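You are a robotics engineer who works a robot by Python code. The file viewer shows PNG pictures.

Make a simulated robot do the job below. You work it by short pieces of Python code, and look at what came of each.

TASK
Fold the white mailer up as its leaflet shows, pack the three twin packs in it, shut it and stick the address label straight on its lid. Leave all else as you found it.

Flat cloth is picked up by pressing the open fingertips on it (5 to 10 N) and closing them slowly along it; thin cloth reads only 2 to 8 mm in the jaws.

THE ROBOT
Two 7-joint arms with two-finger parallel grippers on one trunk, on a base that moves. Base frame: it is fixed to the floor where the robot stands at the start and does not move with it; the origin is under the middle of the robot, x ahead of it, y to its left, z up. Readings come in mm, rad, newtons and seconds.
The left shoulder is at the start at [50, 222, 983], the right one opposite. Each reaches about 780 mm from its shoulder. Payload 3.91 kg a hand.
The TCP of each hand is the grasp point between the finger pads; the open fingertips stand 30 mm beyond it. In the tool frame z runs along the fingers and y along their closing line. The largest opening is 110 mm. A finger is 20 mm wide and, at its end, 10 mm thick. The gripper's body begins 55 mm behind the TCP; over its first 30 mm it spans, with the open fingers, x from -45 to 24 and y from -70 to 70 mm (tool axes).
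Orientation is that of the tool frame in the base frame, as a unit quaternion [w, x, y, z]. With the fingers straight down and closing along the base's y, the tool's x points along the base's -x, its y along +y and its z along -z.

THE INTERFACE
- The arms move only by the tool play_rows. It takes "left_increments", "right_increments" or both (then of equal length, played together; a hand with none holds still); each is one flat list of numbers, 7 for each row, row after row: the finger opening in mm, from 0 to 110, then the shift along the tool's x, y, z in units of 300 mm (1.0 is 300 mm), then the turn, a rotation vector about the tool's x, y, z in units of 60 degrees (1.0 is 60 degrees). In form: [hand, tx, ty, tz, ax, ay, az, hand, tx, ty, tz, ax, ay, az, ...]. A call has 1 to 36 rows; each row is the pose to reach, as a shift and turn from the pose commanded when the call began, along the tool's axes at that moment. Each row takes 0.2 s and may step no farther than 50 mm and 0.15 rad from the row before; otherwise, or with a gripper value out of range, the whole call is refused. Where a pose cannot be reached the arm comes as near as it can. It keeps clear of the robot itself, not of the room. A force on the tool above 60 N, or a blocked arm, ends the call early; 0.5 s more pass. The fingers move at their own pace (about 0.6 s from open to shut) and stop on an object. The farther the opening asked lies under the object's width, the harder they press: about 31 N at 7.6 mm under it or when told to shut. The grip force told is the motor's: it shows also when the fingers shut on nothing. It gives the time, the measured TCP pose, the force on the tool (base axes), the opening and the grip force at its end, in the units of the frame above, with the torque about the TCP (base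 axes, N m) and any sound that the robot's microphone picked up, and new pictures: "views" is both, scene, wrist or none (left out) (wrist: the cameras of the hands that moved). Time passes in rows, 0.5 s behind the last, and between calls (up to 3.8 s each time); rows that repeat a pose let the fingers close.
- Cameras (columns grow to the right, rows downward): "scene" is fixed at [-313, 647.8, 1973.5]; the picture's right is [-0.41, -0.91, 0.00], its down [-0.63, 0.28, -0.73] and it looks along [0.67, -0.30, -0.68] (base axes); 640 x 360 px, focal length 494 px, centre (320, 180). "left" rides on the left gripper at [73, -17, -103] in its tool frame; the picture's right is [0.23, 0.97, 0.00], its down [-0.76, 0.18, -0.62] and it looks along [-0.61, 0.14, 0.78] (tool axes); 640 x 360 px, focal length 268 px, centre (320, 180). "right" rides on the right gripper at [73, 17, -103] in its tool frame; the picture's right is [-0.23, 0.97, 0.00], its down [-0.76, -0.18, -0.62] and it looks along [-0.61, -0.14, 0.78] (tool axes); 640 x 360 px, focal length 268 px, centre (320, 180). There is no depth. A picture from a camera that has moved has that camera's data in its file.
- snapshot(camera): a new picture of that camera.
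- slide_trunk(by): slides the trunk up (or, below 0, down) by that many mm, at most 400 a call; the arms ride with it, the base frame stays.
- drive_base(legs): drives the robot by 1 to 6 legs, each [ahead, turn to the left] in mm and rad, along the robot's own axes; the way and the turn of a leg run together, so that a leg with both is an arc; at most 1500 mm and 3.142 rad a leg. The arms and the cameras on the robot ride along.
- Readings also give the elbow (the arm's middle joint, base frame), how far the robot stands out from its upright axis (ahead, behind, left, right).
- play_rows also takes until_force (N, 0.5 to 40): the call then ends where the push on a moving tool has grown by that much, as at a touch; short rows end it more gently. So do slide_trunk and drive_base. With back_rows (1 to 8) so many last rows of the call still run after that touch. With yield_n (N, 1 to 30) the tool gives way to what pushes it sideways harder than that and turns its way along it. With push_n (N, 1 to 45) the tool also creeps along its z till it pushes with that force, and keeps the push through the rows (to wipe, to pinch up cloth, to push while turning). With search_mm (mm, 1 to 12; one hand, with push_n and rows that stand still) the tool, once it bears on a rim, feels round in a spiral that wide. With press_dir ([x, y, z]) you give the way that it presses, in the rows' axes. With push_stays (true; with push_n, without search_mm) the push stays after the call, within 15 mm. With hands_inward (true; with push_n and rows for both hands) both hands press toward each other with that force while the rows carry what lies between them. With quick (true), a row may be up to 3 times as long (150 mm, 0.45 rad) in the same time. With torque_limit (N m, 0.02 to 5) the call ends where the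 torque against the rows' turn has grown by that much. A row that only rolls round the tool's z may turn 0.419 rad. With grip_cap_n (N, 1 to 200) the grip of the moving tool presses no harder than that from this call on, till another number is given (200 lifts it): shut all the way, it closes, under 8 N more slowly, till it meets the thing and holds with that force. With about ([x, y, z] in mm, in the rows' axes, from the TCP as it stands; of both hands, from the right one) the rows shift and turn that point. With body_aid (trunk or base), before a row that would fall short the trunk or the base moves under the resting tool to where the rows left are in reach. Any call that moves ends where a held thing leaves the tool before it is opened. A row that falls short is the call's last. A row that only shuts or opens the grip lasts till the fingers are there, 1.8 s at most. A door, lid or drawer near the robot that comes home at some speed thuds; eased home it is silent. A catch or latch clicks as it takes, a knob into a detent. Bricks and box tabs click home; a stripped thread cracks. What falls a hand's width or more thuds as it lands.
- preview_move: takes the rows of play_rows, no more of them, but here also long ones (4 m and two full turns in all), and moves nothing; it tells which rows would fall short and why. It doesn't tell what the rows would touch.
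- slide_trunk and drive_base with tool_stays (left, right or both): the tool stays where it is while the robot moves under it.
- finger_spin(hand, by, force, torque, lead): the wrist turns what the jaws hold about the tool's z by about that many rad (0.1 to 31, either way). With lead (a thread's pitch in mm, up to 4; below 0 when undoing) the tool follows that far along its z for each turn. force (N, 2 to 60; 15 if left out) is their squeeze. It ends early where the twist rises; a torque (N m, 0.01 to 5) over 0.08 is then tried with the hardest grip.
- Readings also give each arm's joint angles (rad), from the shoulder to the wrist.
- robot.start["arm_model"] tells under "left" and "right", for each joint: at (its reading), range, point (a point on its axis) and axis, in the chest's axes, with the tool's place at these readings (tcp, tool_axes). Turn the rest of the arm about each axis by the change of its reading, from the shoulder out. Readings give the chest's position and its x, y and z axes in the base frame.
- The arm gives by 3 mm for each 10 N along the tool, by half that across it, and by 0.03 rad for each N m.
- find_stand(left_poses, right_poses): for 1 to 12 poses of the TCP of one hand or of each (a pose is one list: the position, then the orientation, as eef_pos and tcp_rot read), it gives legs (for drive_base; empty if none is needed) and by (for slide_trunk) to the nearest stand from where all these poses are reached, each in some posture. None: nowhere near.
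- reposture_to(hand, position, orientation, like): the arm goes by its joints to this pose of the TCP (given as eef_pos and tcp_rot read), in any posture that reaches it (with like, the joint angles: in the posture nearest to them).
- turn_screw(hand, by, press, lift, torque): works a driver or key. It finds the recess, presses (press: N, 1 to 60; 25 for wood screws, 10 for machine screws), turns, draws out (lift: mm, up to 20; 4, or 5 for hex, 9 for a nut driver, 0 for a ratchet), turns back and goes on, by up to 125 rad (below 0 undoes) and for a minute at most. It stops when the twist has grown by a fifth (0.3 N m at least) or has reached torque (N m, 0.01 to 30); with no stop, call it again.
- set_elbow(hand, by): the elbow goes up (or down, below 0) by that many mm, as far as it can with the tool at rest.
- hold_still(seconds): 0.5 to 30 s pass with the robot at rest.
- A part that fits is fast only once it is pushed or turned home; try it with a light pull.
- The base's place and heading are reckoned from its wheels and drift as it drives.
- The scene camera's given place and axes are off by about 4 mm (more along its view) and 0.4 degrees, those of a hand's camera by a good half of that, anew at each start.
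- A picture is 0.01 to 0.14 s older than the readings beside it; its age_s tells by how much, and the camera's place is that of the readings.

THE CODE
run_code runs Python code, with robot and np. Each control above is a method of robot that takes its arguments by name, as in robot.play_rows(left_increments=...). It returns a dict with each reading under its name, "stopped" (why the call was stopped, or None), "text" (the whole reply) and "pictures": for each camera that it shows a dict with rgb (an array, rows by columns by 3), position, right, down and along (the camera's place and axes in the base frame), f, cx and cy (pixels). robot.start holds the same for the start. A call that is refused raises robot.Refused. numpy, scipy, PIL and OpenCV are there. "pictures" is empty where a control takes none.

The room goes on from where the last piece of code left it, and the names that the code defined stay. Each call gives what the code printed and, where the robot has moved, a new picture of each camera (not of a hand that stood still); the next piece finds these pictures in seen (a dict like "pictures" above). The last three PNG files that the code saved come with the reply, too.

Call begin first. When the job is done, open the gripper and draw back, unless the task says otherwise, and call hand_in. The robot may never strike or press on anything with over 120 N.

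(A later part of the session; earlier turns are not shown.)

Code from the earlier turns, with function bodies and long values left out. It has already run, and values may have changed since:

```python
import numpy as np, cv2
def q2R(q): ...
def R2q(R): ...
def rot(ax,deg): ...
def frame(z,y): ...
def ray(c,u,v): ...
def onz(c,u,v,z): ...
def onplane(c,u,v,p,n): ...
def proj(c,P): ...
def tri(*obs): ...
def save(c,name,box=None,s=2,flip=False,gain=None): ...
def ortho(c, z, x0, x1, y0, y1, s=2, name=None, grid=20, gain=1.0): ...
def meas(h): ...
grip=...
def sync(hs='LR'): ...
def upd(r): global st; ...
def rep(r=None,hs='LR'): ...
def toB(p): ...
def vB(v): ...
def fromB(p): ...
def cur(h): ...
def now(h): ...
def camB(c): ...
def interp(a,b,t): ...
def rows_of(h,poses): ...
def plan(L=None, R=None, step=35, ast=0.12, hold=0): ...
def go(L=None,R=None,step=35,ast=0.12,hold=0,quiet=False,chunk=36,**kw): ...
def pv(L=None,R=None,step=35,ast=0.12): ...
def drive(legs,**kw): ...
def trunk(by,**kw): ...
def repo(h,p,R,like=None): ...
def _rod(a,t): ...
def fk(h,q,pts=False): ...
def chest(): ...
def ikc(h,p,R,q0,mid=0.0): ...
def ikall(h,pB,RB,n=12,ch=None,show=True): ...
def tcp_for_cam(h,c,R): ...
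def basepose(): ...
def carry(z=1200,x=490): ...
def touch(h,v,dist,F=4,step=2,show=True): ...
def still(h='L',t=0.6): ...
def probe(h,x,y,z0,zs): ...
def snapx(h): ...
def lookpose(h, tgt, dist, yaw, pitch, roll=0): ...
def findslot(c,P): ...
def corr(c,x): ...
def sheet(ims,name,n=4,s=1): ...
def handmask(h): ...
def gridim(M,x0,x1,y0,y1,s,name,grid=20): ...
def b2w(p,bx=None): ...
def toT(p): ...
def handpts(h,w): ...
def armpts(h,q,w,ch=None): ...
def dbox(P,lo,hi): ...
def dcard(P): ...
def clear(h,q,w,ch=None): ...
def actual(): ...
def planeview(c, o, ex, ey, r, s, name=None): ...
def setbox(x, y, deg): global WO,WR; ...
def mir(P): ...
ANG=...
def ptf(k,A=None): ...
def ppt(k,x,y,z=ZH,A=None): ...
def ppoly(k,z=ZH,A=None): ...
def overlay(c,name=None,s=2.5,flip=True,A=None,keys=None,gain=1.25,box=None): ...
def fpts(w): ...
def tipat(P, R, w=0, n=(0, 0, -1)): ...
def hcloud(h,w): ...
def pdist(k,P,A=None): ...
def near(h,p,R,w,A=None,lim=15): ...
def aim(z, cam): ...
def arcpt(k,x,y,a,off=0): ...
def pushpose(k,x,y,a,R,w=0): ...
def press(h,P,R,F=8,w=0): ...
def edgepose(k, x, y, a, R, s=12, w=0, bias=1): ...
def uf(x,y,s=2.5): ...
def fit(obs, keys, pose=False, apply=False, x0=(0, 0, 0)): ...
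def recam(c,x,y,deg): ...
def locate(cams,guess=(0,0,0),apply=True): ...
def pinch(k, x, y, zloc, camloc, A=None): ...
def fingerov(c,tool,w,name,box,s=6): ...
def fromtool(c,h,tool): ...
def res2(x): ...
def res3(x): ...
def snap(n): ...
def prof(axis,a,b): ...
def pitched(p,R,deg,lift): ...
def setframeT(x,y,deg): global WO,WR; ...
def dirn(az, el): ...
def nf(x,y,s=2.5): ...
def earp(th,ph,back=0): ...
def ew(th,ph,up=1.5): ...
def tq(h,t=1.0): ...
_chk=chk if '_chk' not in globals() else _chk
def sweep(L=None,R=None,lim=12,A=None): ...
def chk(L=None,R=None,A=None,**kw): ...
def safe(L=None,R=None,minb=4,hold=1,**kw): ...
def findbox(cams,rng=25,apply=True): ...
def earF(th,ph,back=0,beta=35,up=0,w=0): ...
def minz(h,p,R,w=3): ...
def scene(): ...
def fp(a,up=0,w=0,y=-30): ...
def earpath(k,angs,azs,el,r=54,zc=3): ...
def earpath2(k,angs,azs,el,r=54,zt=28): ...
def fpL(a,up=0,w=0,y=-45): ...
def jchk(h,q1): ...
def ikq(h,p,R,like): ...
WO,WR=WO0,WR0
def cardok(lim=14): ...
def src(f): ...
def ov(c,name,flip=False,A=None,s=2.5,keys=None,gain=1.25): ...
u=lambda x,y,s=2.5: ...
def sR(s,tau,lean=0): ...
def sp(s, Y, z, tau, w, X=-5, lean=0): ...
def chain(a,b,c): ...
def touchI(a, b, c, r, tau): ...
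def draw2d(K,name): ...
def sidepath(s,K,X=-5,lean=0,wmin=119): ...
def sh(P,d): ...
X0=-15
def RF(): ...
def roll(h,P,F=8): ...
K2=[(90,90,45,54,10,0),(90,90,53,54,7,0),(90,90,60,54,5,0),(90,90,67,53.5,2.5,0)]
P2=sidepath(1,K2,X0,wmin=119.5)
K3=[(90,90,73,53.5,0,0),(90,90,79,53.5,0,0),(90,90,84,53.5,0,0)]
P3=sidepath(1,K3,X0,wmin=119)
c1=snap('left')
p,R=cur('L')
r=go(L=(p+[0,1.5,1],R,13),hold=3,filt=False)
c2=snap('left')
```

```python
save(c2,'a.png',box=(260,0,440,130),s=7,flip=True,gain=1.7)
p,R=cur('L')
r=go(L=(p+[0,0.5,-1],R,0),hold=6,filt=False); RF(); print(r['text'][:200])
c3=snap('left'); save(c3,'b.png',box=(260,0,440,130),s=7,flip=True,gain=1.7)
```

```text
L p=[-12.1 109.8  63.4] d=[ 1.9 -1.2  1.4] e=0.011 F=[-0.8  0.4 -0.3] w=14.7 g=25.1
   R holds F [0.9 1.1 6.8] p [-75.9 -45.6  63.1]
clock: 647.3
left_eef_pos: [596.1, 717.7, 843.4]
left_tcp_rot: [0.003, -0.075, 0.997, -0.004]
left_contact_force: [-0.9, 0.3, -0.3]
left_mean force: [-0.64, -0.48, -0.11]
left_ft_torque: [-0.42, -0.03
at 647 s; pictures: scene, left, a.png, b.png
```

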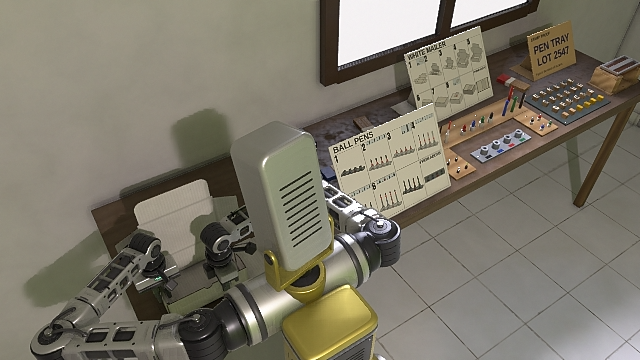

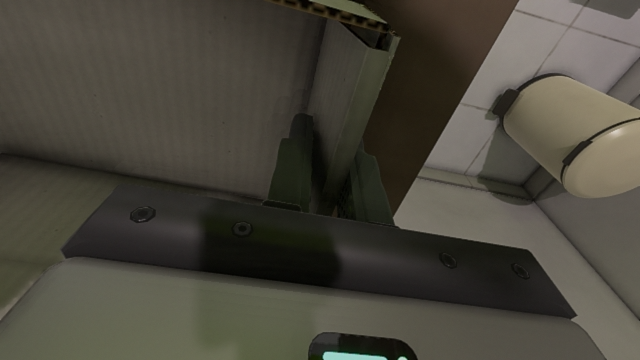

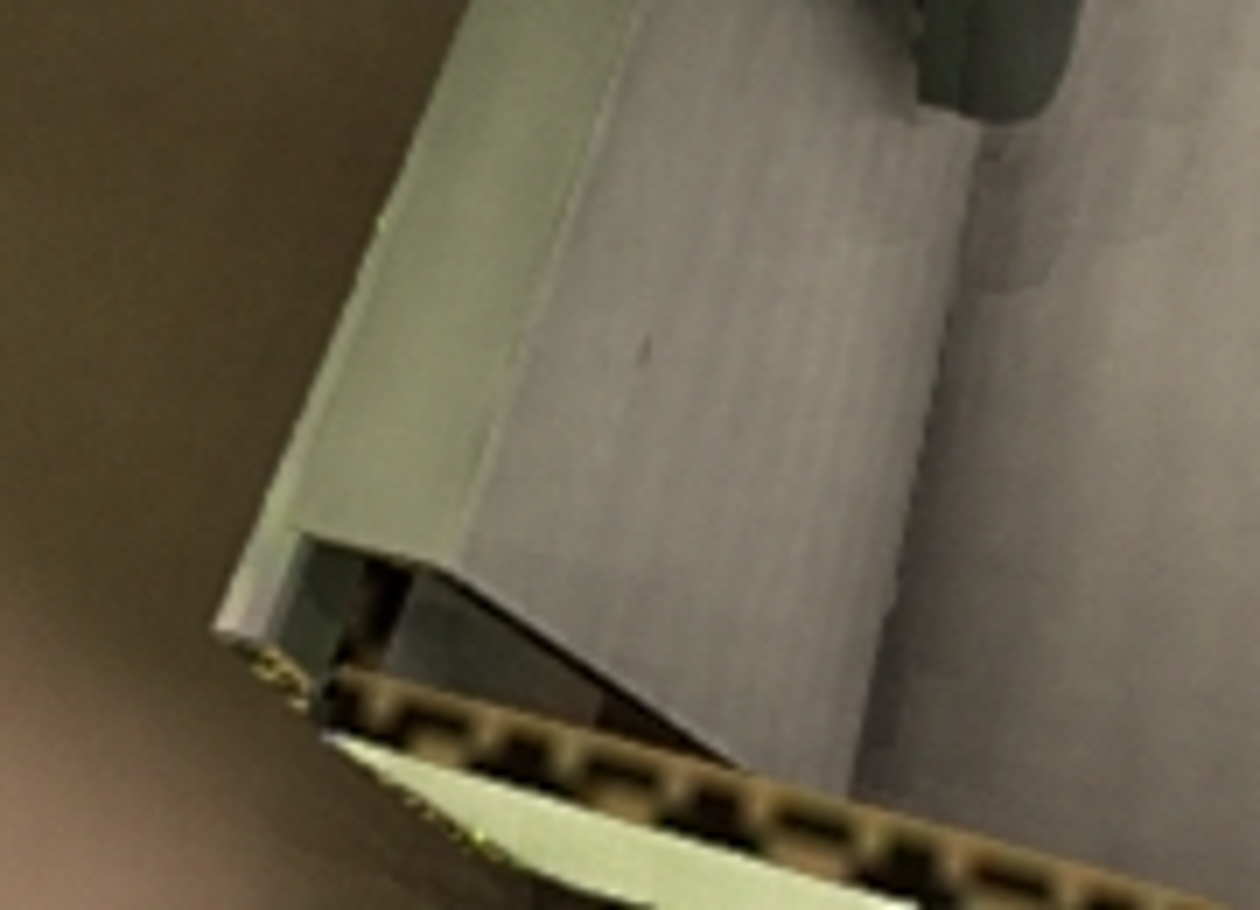

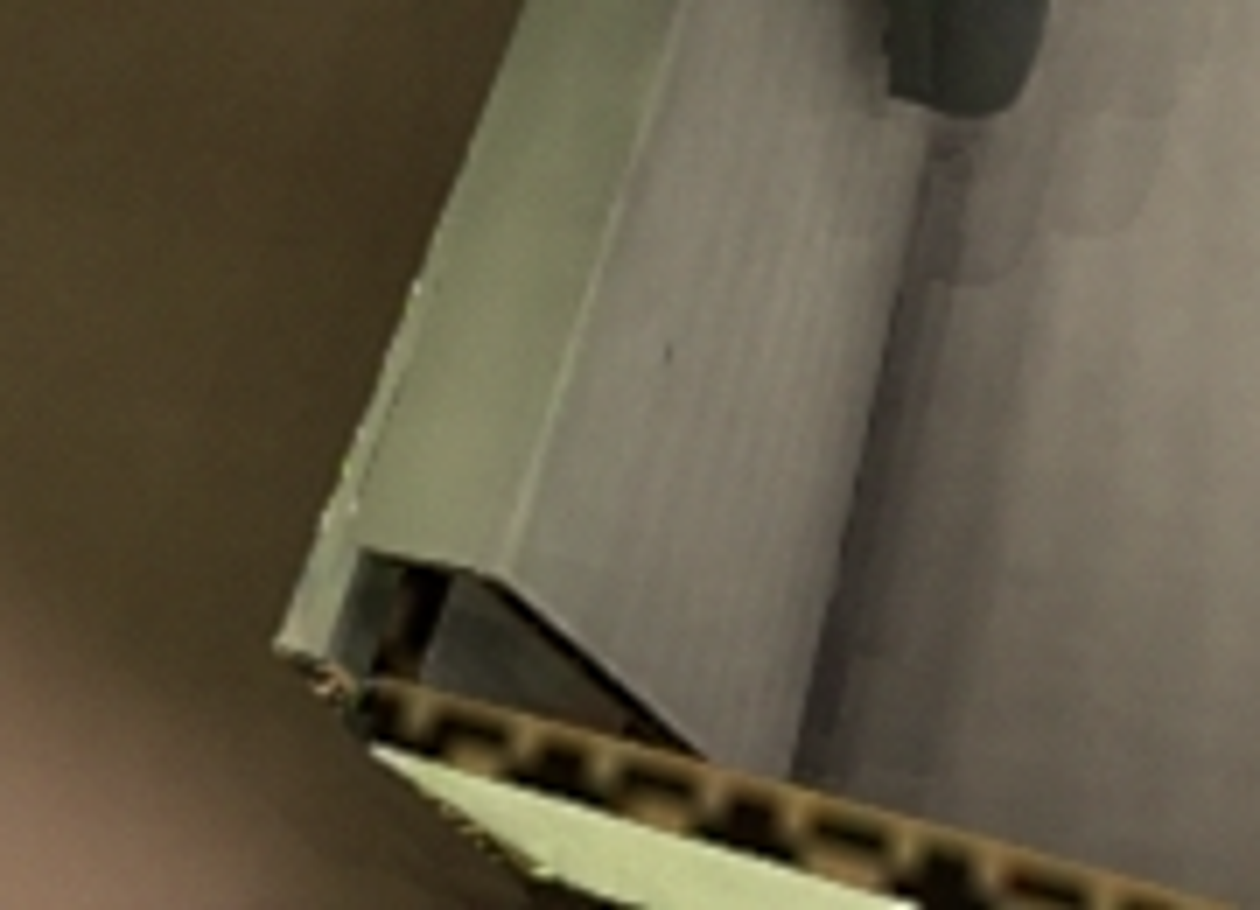

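```python
for i in range(3):
    p,R=cur('L'); r=go(L=(p,R,0),hold=5,filt=False)
RF(); c3=snap('left'); save(c3,'b.png',box=(260,0,440,130),s=7,flip=True,gain=1.7)
```

```text
L p=[-12.2 109.6  63.4] d=[ 1.8 -1.4  1.4] e=0.011 F=[-0.2  1.9  0. ] w=14.4 g=24.3
 L p=[-12.2 109.6  63.3] d=[ 1.8 -1.4  1.3] e=0.009 F=[ 0.3  1.4 -0.9] w=13.9 g=24.1
 L p=[-12.2 109.7  63.3] d=[ 1.8 -1.3  1.3] e=0.009 F=[-0.1  2.6 -0.5] w=13.8 g=23.5
   R holds F [0.4 0.2 5.7] p [-76.  -45.8  63.1]
at 651 s; pictures: scene, b.png
```

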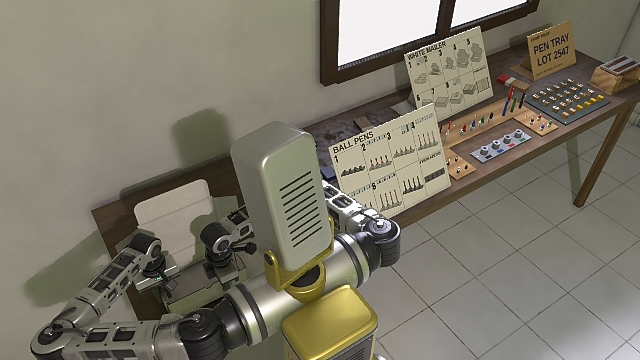

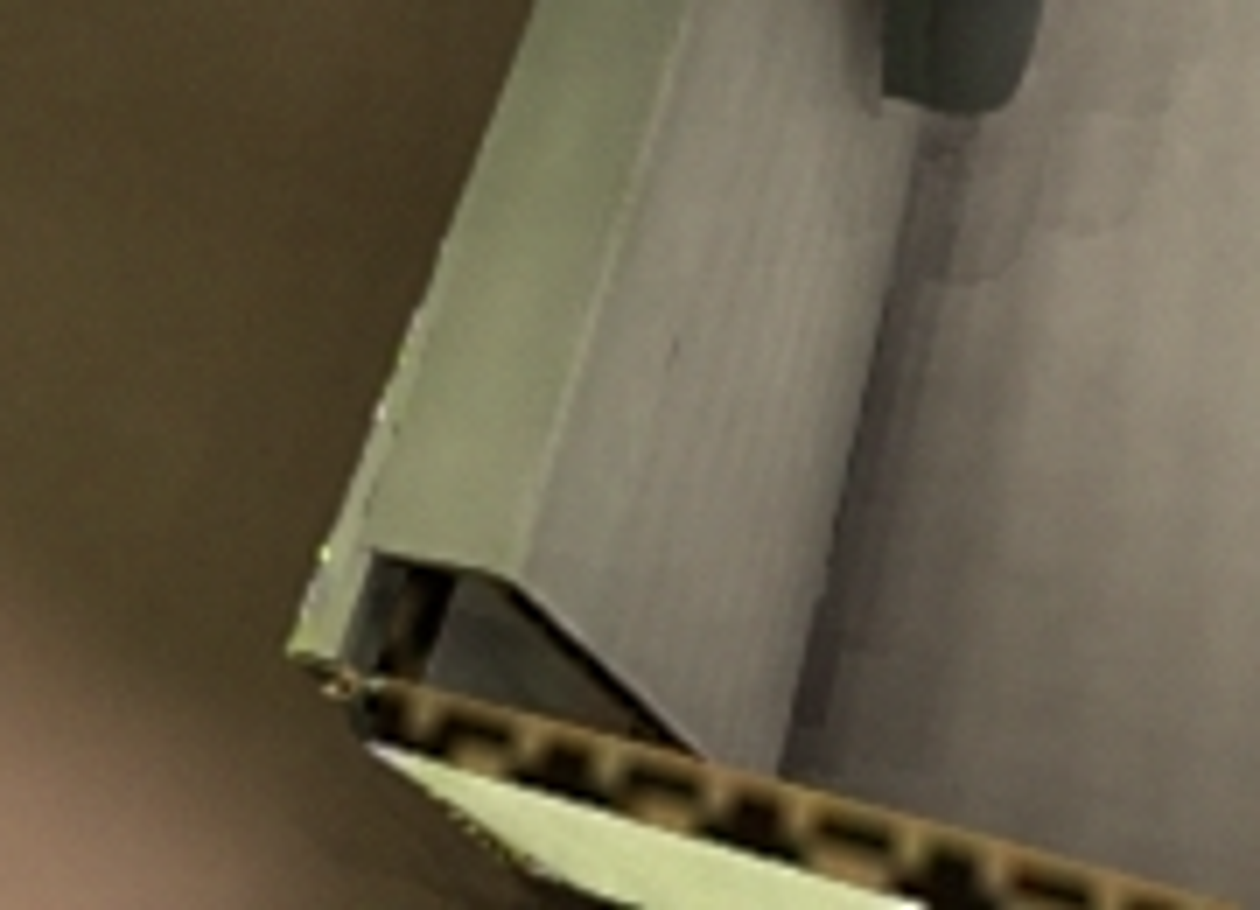

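```python
p,R=cur('L')
r=go(L=(np.array([-15,109,p[2]]),R,32),hold=3,filt=False); RF()
c1=snap('left'); save(c1,'a.png',box=(260,0,440,130),s=7,flip=True,gain=1.7)
r=go(L=(np.array([-8,108,43]),R,32),step=5,hold=2,until_force=5); RF()
if not r['stopped']:
    r=go(L=(np.array([-8,109.5,43]),R,16),hold=2,filt=False)
    r=go(L=(np.array([-8,112,43]),R,0),hold=6,filt=False); RF(); print([l for l in r['text'].split('\n') if 'ound' in l or 'lick' in l])
c3=snap('left'); save(c3,'b.png',box=(260,0,440,130),s=7,flip=True,gain=1.7)
```

```text
L p=[-13.  107.4  61.8] d=[ 2.  -1.6 -0.2] e=0.009 F=[ 0.1 -0.3 -0.1] w=31.6 g=0.4
   R holds F [-0.5  1.9  6.2] p [-75.7 -43.7  63.7]
 L p=[ -6.9 106.3  42.4] d=[ 0.8 -1.2 -0.4] e=0.007 F=[ 0.2  0.2 -0.5] w=31.6 g=0.5
   R holds F [-0.7  1.8  4.2] p [-75.6 -43.7  63.7]
 L p=[ -6.8 108.2  43.4] d=[ 1.2 -1.3  0.4] e=0.008 F=[-1.  -1.3  1.3] w=17.3 g=5.6
 L p=[ -6.3 112.2  43.1] d=[1.7 0.2 0.1] e=0.003 F=[ 1.2 -0.5  2.5] w=9.0 g=31.0
   R holds F [-0.7 -0.2  5.6] p [-75.8 -44.   63.7]
[]
at 656 s; pictures: scene, left, a.png, b.png
```

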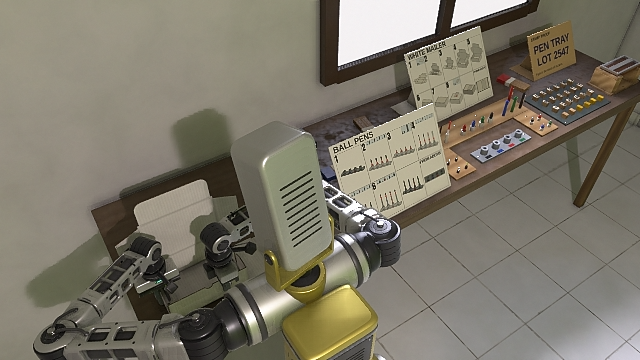

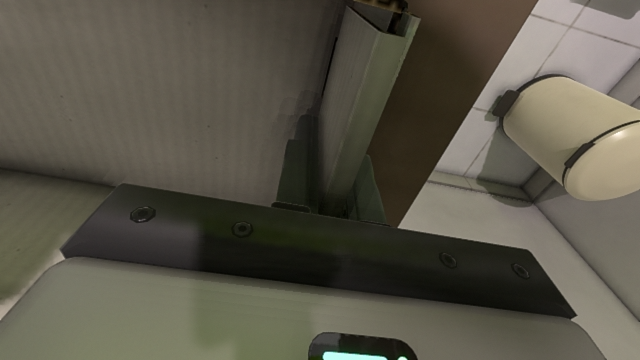

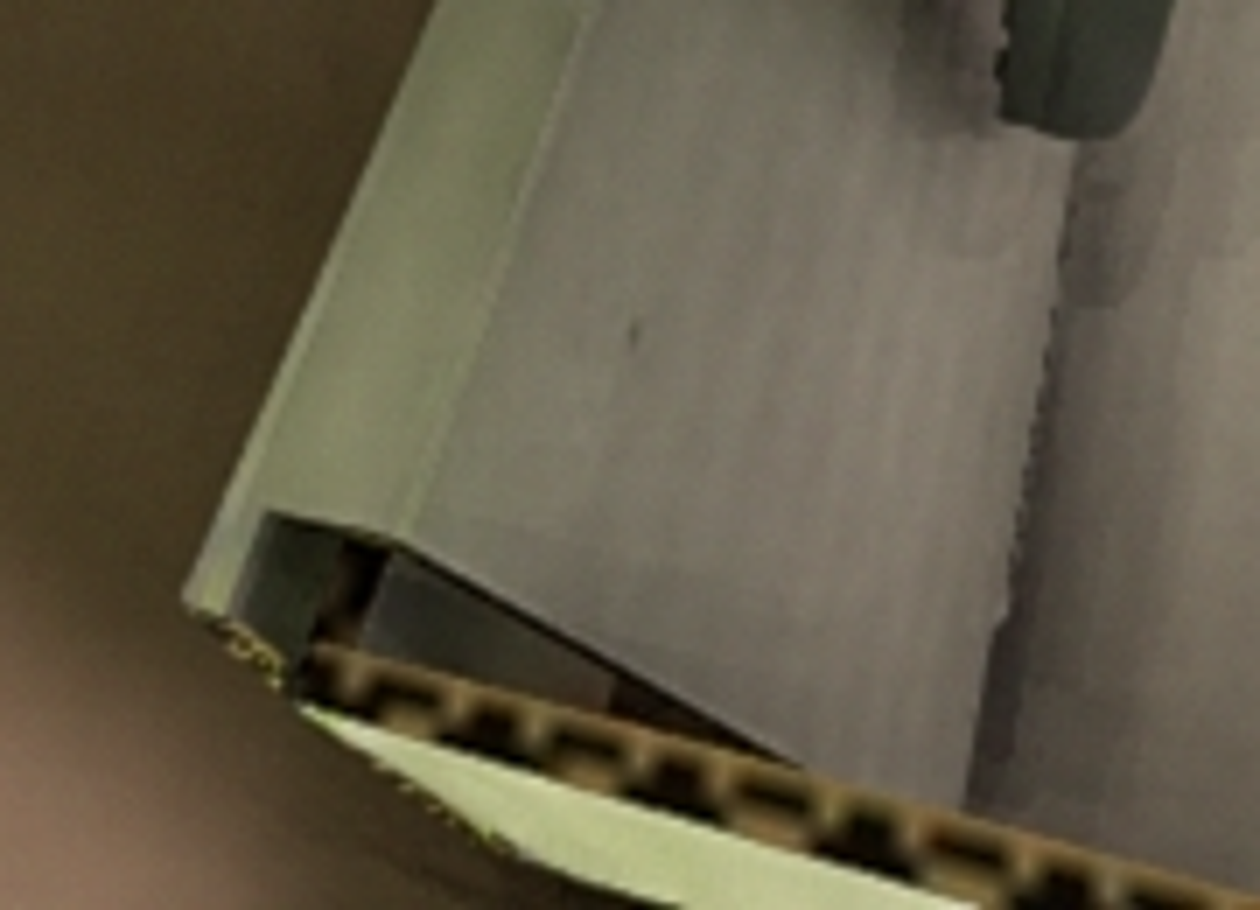

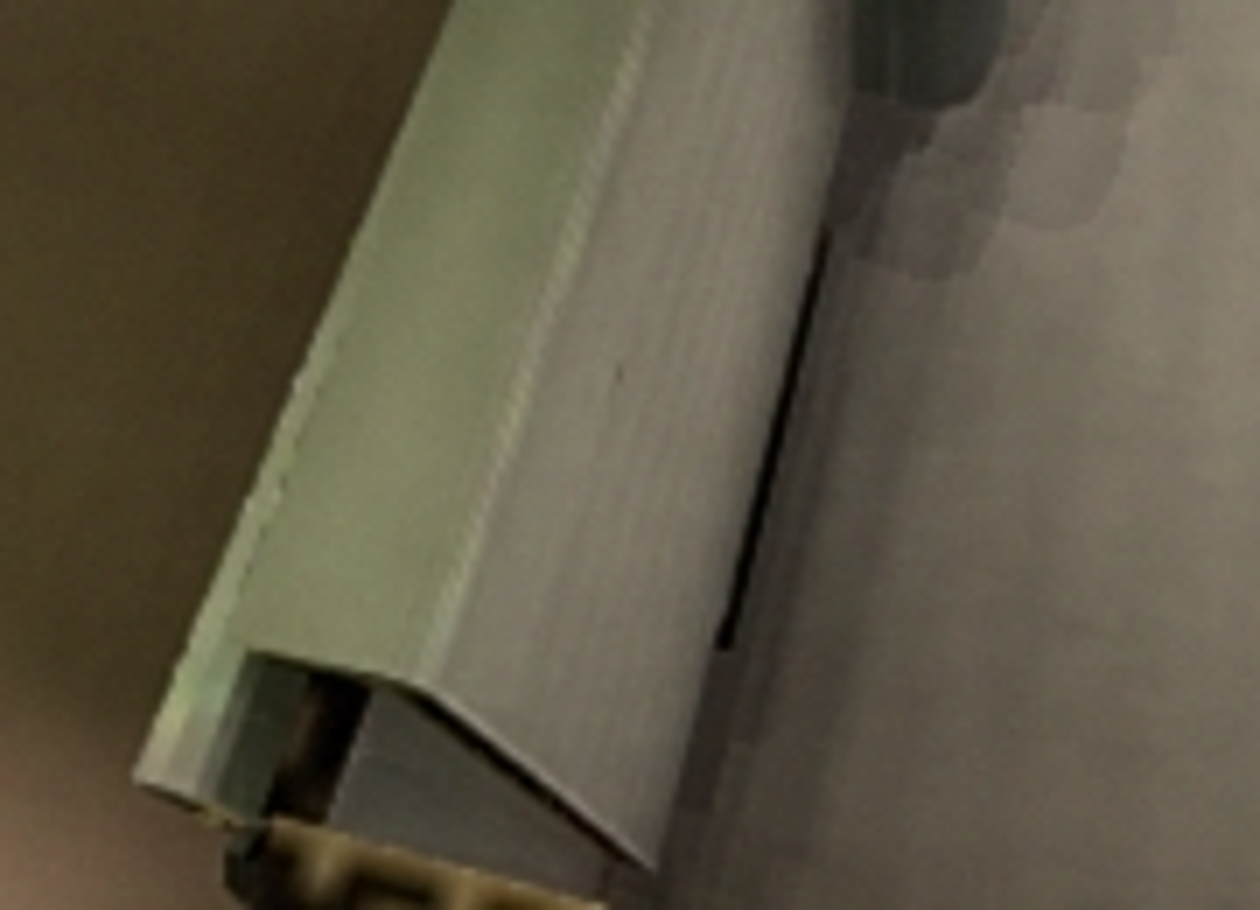

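```python
print(r['text'][:900]); print([k for k in r.keys()])
r=go(L=(np.array([-8,110,43]),R,40),hold=4,filt=False); RF()
c3=snap('left'); save(c3,'a.png',box=(260,0,440,130),s=7,flip=True,gain=1.7)
```

```text
clock: 656.1
left_eef_pos: [601.5, 721.0, 823.1]
left_tcp_rot: [0.001, -0.076, 0.997, 0.001]
left_contact_force: [1.3, -0.3, 2.5]
left_mean force: [0.61, 0.29, 2.4]
left_ft_torque: [0.0, 0.04, -0.02]
left_gripper_width: 9.0
left_grasp_force: 31.0
left_joint angles: [1.307, 1.031, -1.497, 2.007, 1.381, -1.487, 0.981]
left_elbow: [393.2, 921.0, 1041.3]
right_eef_pos: [556.7, 556.0, 843.7]
right_tcp_rot: [-0.012, 0.757, -0.653, 0.012]
right_contact_force: [-0.7, -0.3, 5.6]
right_mean force: [-0.32, 0.14, 5.5]
right_ft_torque: [-0.15, -0.02, 0.06]
right_gripper_width: 2.4
right_grasp_force: 31.7
right_joint angles: [1.395, 0.007, -1.58, 1.742, 1.363, -1.599, 0.166]
right_elbow: [620.7, 277.4, 1031.4]
left joints allow a turn about the tool's z of: [4.014, -1.92]
trunk travel left (down, up): [-326.0, 157.0]
robot x, y, heading: [249.2, 427.3, 0.149]
stands out: [438.0, 293.0, 530.0, 293.0]
c
['stopped', 'text', 'clock', 'left_eef_pos', 'left_tcp_rot', 'left_contact_force', 'left_mean force', 'left_ft_torque', 'left_gripper_width', 'left_grasp_force', 'left_joint angles', 'left_elbow', 'right_eef_pos', 'right_tcp_rot', 'right_contact_force', 'right_mean force', 'right_ft_torque', 'right_gripper_width', 'right_grasp_force', 'right_joint angles', 'right_elbow', "left joints allow a turn about the tool's z of", 'trunk travel left (down, up)', 'robot x, y, heading', 'stands out', 'chest position', 'chest axes', 'pictures']
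   heard click, click
 L p=[ -7.1 109.9  42.9] d=[ 0.9 -0.1 -0.1] e=0.003 F=[ 0.3  0.1 -0.8] w=39.8 g=0.1
   R holds F [-0.2 -0.1  6.1] p [-75.8 -44.   63.7]
at 657 s; pictures: scene, left, a.png
```

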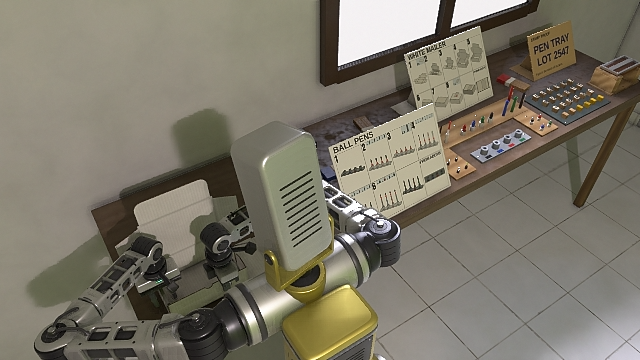

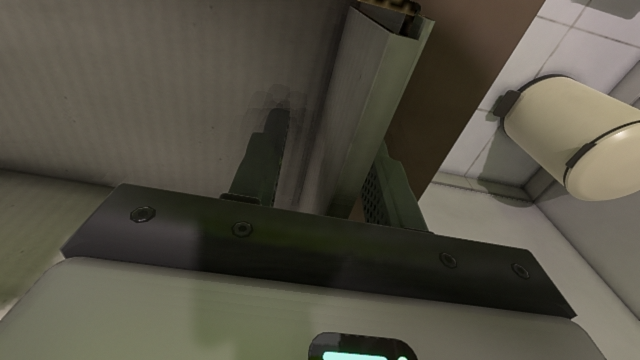

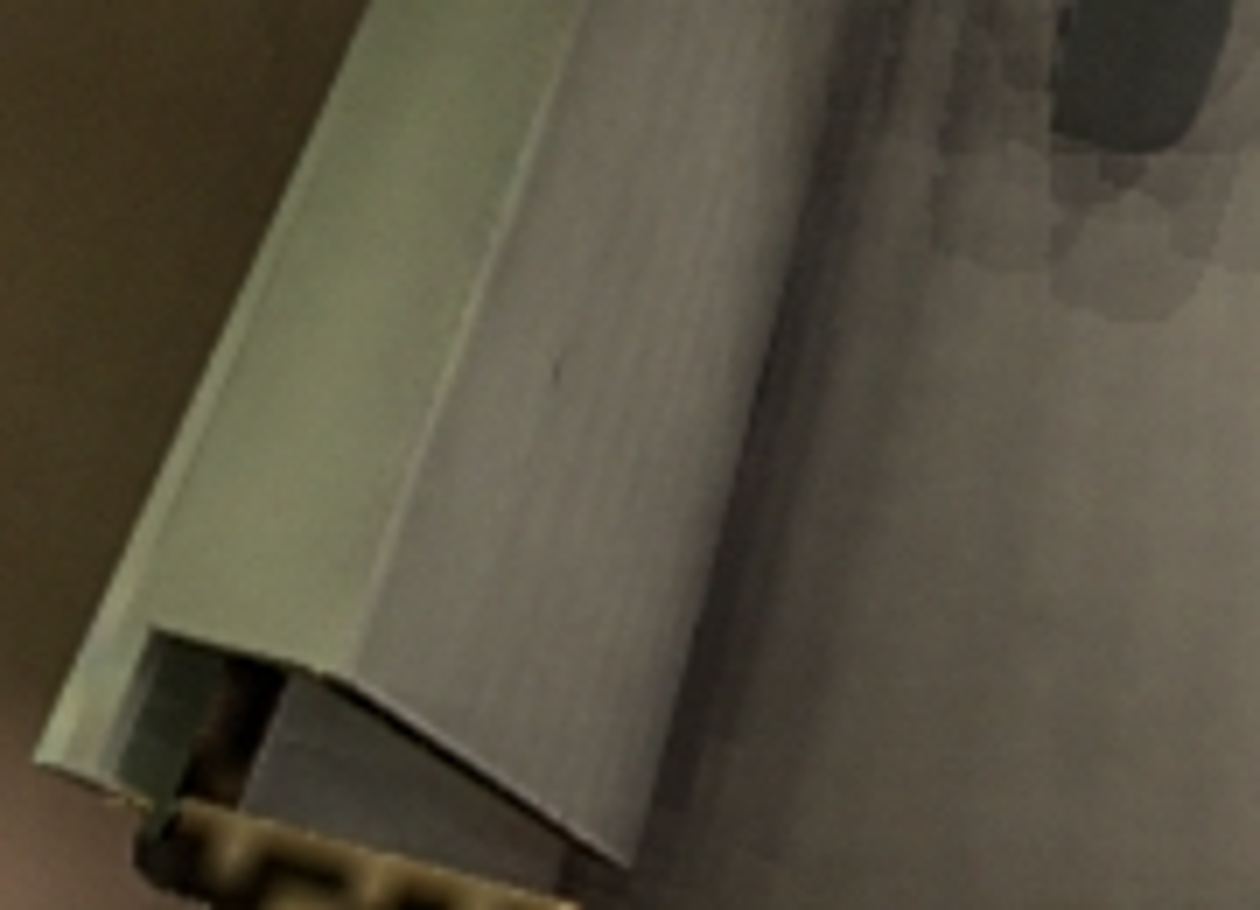

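```python
ANG.update(Sl=90,Ml=90,Il=90,F=90,B=90,eFl=90,eBl=90)
RL=sR(1,0)
HL=lambda dz=0,w=0:(np.array([-8,112.6,48+dz]),RL,w)
go(L=HL(0,30),hold=1,quiet=True); go(L=HL(0,14),hold=1,quiet=True); go(L=HL(0,0),hold=4,filt=False); RF()
p,R=now('R'); go(R=(p,R,26),hold=3,filt=False)
go(R=(p+[0,0,75],R,26),step=20,hold=1)
go(R=[(np.array([-100,-130,175]),aim([0,0.25,-1],[-1,-1,0]),10),(np.array([-60,-200,200]),sR(-1,20),0)],hold=1); actual()
cr=snap('right'); ov(cr,'a.png',flip=True,s=2); cl=snap('left'); ov(cl,'b.png',flip=True,s=2)
```

```text
L p=[ -7.4 112.1  48.7] d=[ 0.6 -0.5  0.7] e=0.005 F=[0.9 0.9 1.2] w=9.0 g=30.7
   R holds F [-1.  -0.5  6.1] p [-75.8 -44.1  63.7]
 R p=[-74.3 -45.4  62.5] d=[ 1.5 -1.2 -1.2] e=0.000 F=[-0.7  0.5  0.7] w=25.5 g=0.1
 R p=[-74.1 -44.4 139.1] d=[ 1.2 -0.2  0.3] e=0.000 F=[ 0.4 -0.2  0.2] w=25.5 g=0.0
 R p=[ -59.9 -201.3  200.3] d=[ 0.1 -0.9  0.2] e=0.002 F=[-0.8 -0.3  1.5] w=0.2 g=24.3
L {'tableF': 18} [1.307, 1.031, -1.494, 2.011, 1.382, -1.491, 0.983] elbow [-228.7  475.5  261.7]
R {'card': 66} [1.386, 0.707, -1.098, 2.171, 1.698, -1.593, 1.454] elbow [-158.  -392.3  269. ]
at 665 s; pictures: scene, right, left, a.png, b.png
```

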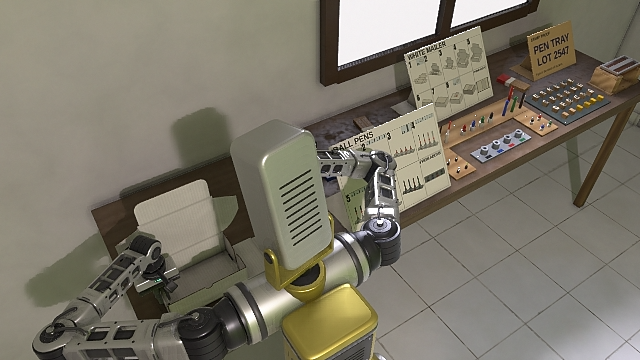

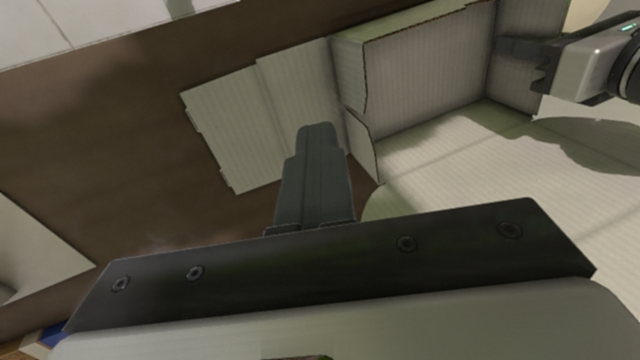

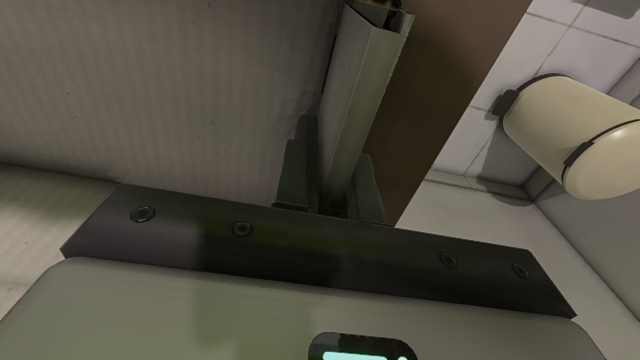

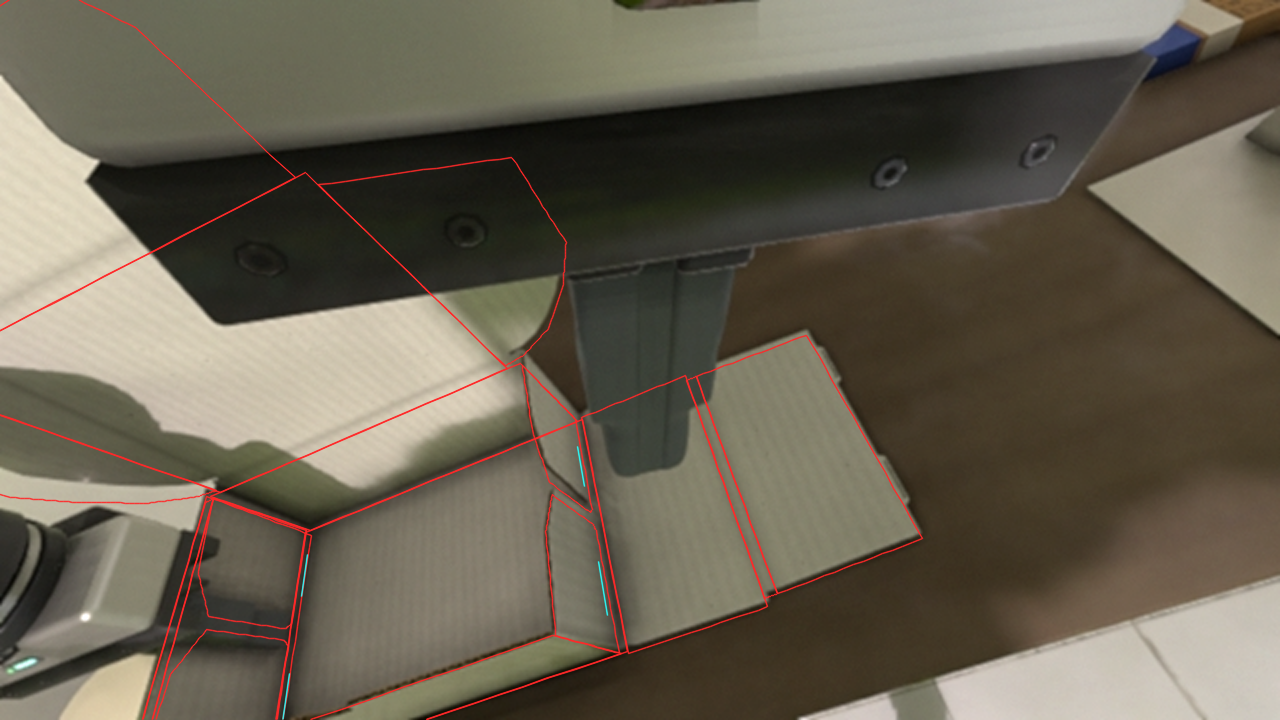

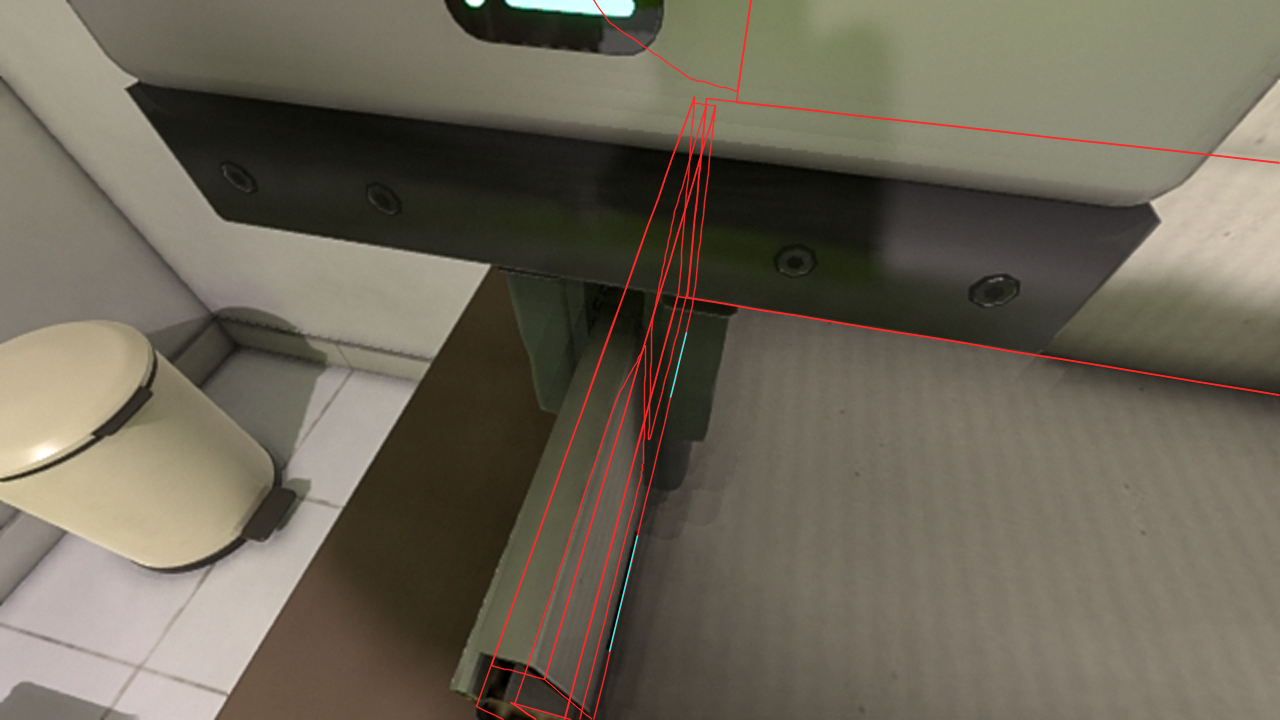

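```python
def tilt(P,th):
    Rx=rot('x',-th); o=np.array([0,117.2,0.]); return (o+Rx@(P[0]-o),Rx@P[1],P[2])
X0=-10
KR=[(5,13,12,60,55,10),(15,15,14,58,55,10),(30,15,14,56,50,10),(45,15,14,56,44,30),(60,15,14,56,40,55),(75,15,14,56,37,75),(90,15,14,56,35,85),
   (90,25,22,56,34,85),(90,38,24,55,32,85),(90,50,26,54,30,82),(90,62,28,54,27,76),(90,74,31,54,22,66),(90,85,35,54,16,58)]
PR=sidepath(-1,KR,X0,wmin=120)
TH=[14,11,6,0]+[0]*9
preR=[tilt(sp(-1,305,70,45,10,X0),14),tilt(sp(-1,300,-18,55,10,X0),14),tilt(sp(-1,260,-42,55,10,X0),14),tilt(sp(-1,260,0,55,10,X0),14)]
PRt=[tilt(p,t) for p,t in zip(PR,TH)]
for p in preR+PRt[:5]: print(p[0],minz('R',p[0],p[1],p[2]))
W0=(WO.copy(),WR.copy())
for y in (137,190):
    setframeT(-47,y,0); print(y); m=_chk(R=preR+PRt)
WO,WR=W0
```

```text
[ -10.  -295.3  193.2] 160.0
[ -10.  -315.4  102.8] 70.0
[ -10.  -282.4   69.9] 37.0
[ -10.  -272.3  110.6] 78.0
[ -10.  -262.7  140. ] 108.0
[ -10.  -252.1  142.1] 110.0
[ -10.  -237.9  137.9] 106.0
[ -10.  -229.6  119.8] 81.0
[ -10.  -206.7  130. ] 83.0
137
24 rows {'Rmg': (0.36, 0), 'Rcard': (-12.0, 6), 'RtableF': (34.0, 23)}
  q R [1.33, 0.35, -1.46, 1.8, 1.39, -1.37, 1.43]
190
22 rows {'Rmg': (0.4, 0), 'Rcard': (19.0, 17), 'RtableF': (34.0, 21), 'LR': (38.0, 21)}
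  q R [1.38, 0.18, -1.52, 1.66, 1.41, -1.32, 1.48]
at 665 s; pictures: none, as the robot has not moved
```

```python
for x,y in ((-47,205),(-70,205),(-80,205)):
    setframeT(x,y,0); print(x,y); m=_chk(R=preR+PRt+[sp(-1,107.5,15,0,10,X0)],L=[tilt(HL(),14)]*4+[tilt(HL(),t) for t in TH])
WO,WR=W0
```

```text
-47 205
26 rows {'Lmg': (0.52, 0), 'LtableF': (17.0, 11), 'Rmg': (0.38, 0), 'Rcard': (21.0, 17), 'RtableF': (15.0, 25)}
  q L [1.27, 1.21, -1.45, 1.97, 1.41, -1.46, 0.76]
  q R [1.45, -0.01, -1.67, 1.47, 1.46, -1.46, 1.49]
-70 205
26 rows {'Lmg': (0.45, 13), 'LtableF': (17.0, 11), 'Rmg': (0.35, 0), 'Rcard': (17.0, 17), 'RtableF': (15.0, 25)}
  q L [1.26, 1.27, -1.45, 2.06, 1.4, -1.45, 0.8]
  q R [1.41, 0.0, -1.64, 1.56, 1.41, -1.5, 1.57]
-80 205
26 rows {'Lmg': (0.41, 13), 'LtableF': (17.0, 11), 'Rmg': (0.33, 4), 'Rcard': (18.0, 17), 'RtableF': (15.0, 25)}
  q L [1.24, 1.29, -1.45, 2.1, 1.39, -1.45, 0.81]
  q R [1.42, 0.0, -1.65, 1.59, 1.42, -1.49, 1.6]
at 665 s; pictures: none, as the robot has not moved
```

```python
go(L=tilt(HL(6),2),step=3,hold=2,filt=False)
setframeT(-50,202,0)
go(L=tilt(HL(10),2),step=12,hold=2,filt=False)
r=trunk(80,tool_stays='both')
go(L=tilt(HL(10),2),hold=1,filt=False)
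go(L=HL(0.0),step=3,hold=2,filt=False)
actual()
m=_chk(R=preR+PRt+[sp(-1,107.5,15,0,10,X0)],L=[tilt(HL(),14)]*4+[tilt(HL(),t) for t in TH])
cr=snap('right'); ov(cr,'a.png',flip=True,s=2)
```

```text
L p=[ -6.9 115.   53. ] d=[ 1.1  0.5 -1.1] e=0.004 F=[ 0.2  0.2 -0.8] w=9.0 g=31.1
 L p=[ -8.3 117.   57.4] d=[-0.3  2.4 -0.7] e=0.003 F=[ 0.2 -0.4 -0.5] w=9.0 g=30.7
 L p=[ -8.6 116.3  57. ] d=[0. 0. 0.] e=0.000 F=[ 0.2  0.3 -1.8] w=9.0 g=31.2
 R p=[ -55.5 -266.   198.3] d=[0. 0. 0.] e=0.000 F=[-1.  -1.  -0.2] w=0.2 g=23.9
[251.1, 424.5, 1163.0] [-406.0, 77.0]
 L p=[ -6.9 112.7  58.8] d=[ 1.1 -2.   0.7] e=0.003 F=[-0.1  0.5 -1.1] w=9.0 g=31.4
 L p=[ -9.1 111.   48.5] d=[-1.1 -1.6  0.5] e=0.003 F=[ 0.4 -0.2 -0.7] w=9.0 g=31.2
L {'tableF': 19} [1.187, 1.145, -1.595, 1.895, 1.292, -1.265, 0.796] elbow [-266.4  495.2  327.5]
R {'card': 99} [1.241, 0.75, -1.227, 2.203, 1.503, -1.459, 1.396] elbow [-172.9 -402.2  315. ]
26 rows {'Lmg': (0.62, 13), 'LtableF': (16.0, 2), 'Rmg': (0.35, 0), 'Rcard': (39.0, 5), 'RtableF': (15.0, 25)}
  q L [1.09, 1.14, -1.48, 1.89, 1.27, -1.31, 0.78]
  q R [1.25, -0.01, -1.69, 1.4, 1.28, -1.41, 1.45]
at 672 s; pictures: scene, left, a.png
```

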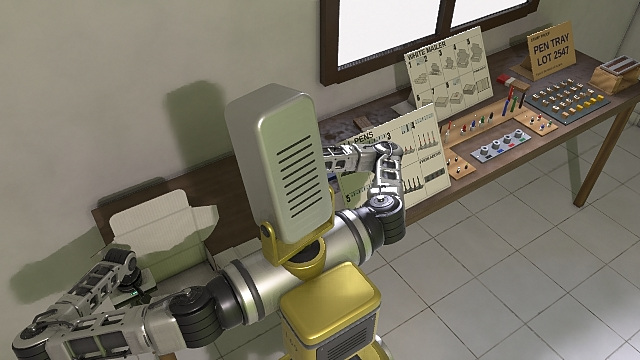

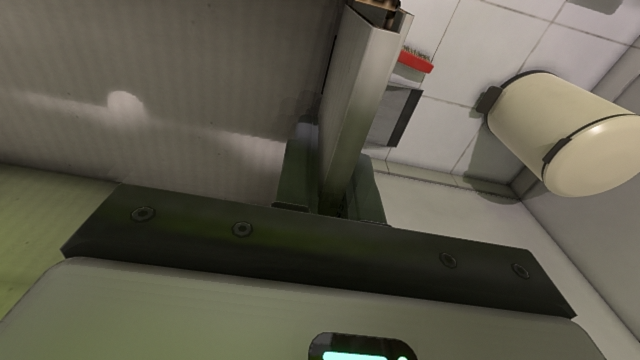

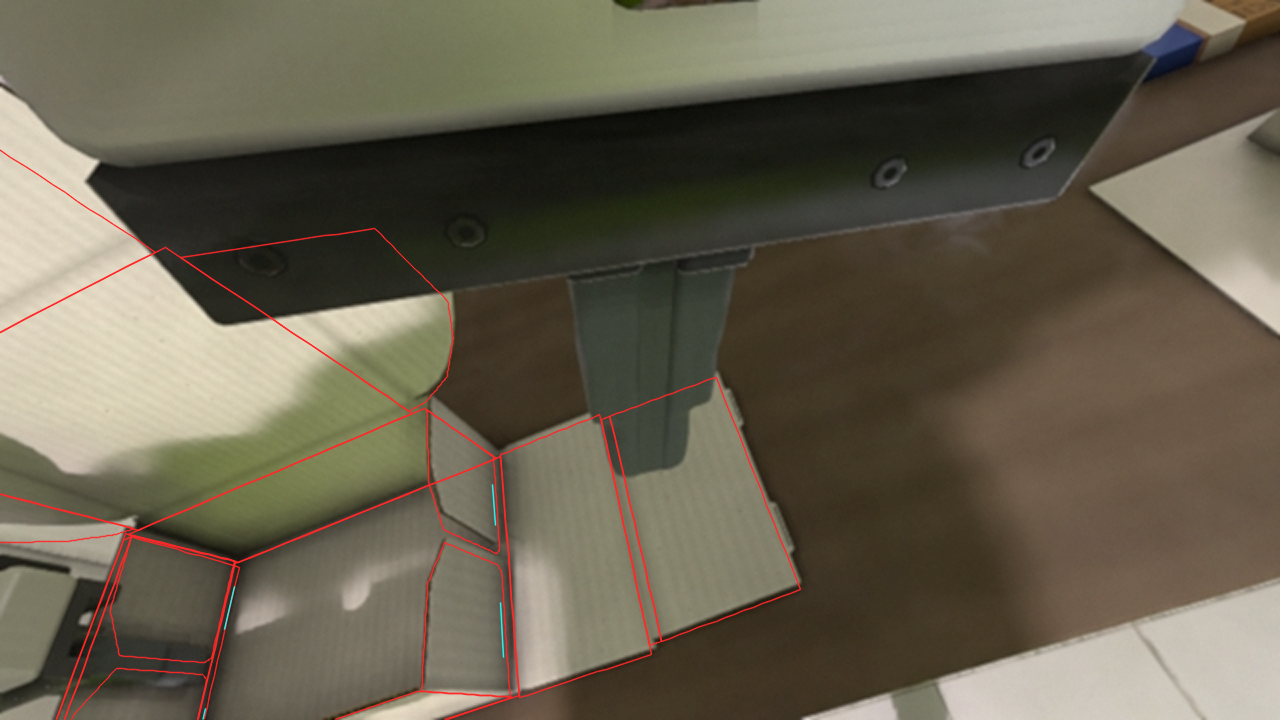

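```python
ANG['B']=88
go(R=preR[0],hold=1); cardok()
go(L=[tilt(HL(0.5),t) for t in (3,7,11,14)],step=5,ast=0.04,hold=2,filt=False)
def tiltcam(c,th):
    d=dict(c); Rx=rot('x',th); o=np.array([0,117.2,0.]); d['position']=o+Rx@(c['position']-o)
    for k in ('right','down','along'): d[k]=Rx@c[k]
    return d
cr=snap('right'); ov(tiltcam(cr,14),'a.png',flip=True,s=2)
go(R=preR[1],step=15,hold=1); cardok(); actual()
cr=snap('right'); ov(tiltcam(cr,14),'b.png',flip=True,s=2)
```

```text
R p=[ -10.1 -295.3  193.9] d=[-0.1 -0.1  0.5] e=0.002 F=[ 0.5 -0.4  0.8] w=9.9 g=0.0
card 88
 L p=[ -7.2 122.9  48.5] d=[ 0.8 -1.5  0.3] e=0.006 F=[-0.5 -0.1 -0.7] w=9.0 g=30.8
 R p=[ -10.9 -315.6  104.3] d=[-0.6 -0.1  1. ] e=0.004 F=[ 1.3  0.4 -0.4] w=9.9 g=0.0
card 41
L {'tableF': 18} [1.129, 1.244, -1.538, 1.806, 1.555, -1.103, 0.511] elbow [-290.8  507.1  333.7]
R {'card': 41, 'tableF': 73} [0.84, 0.984, -1.141, 1.957, 1.651, -0.995, 0.737] elbow [-256.9 -451.6  266.7]
at 676 s; pictures: scene, right, left, a.png, b.png
```

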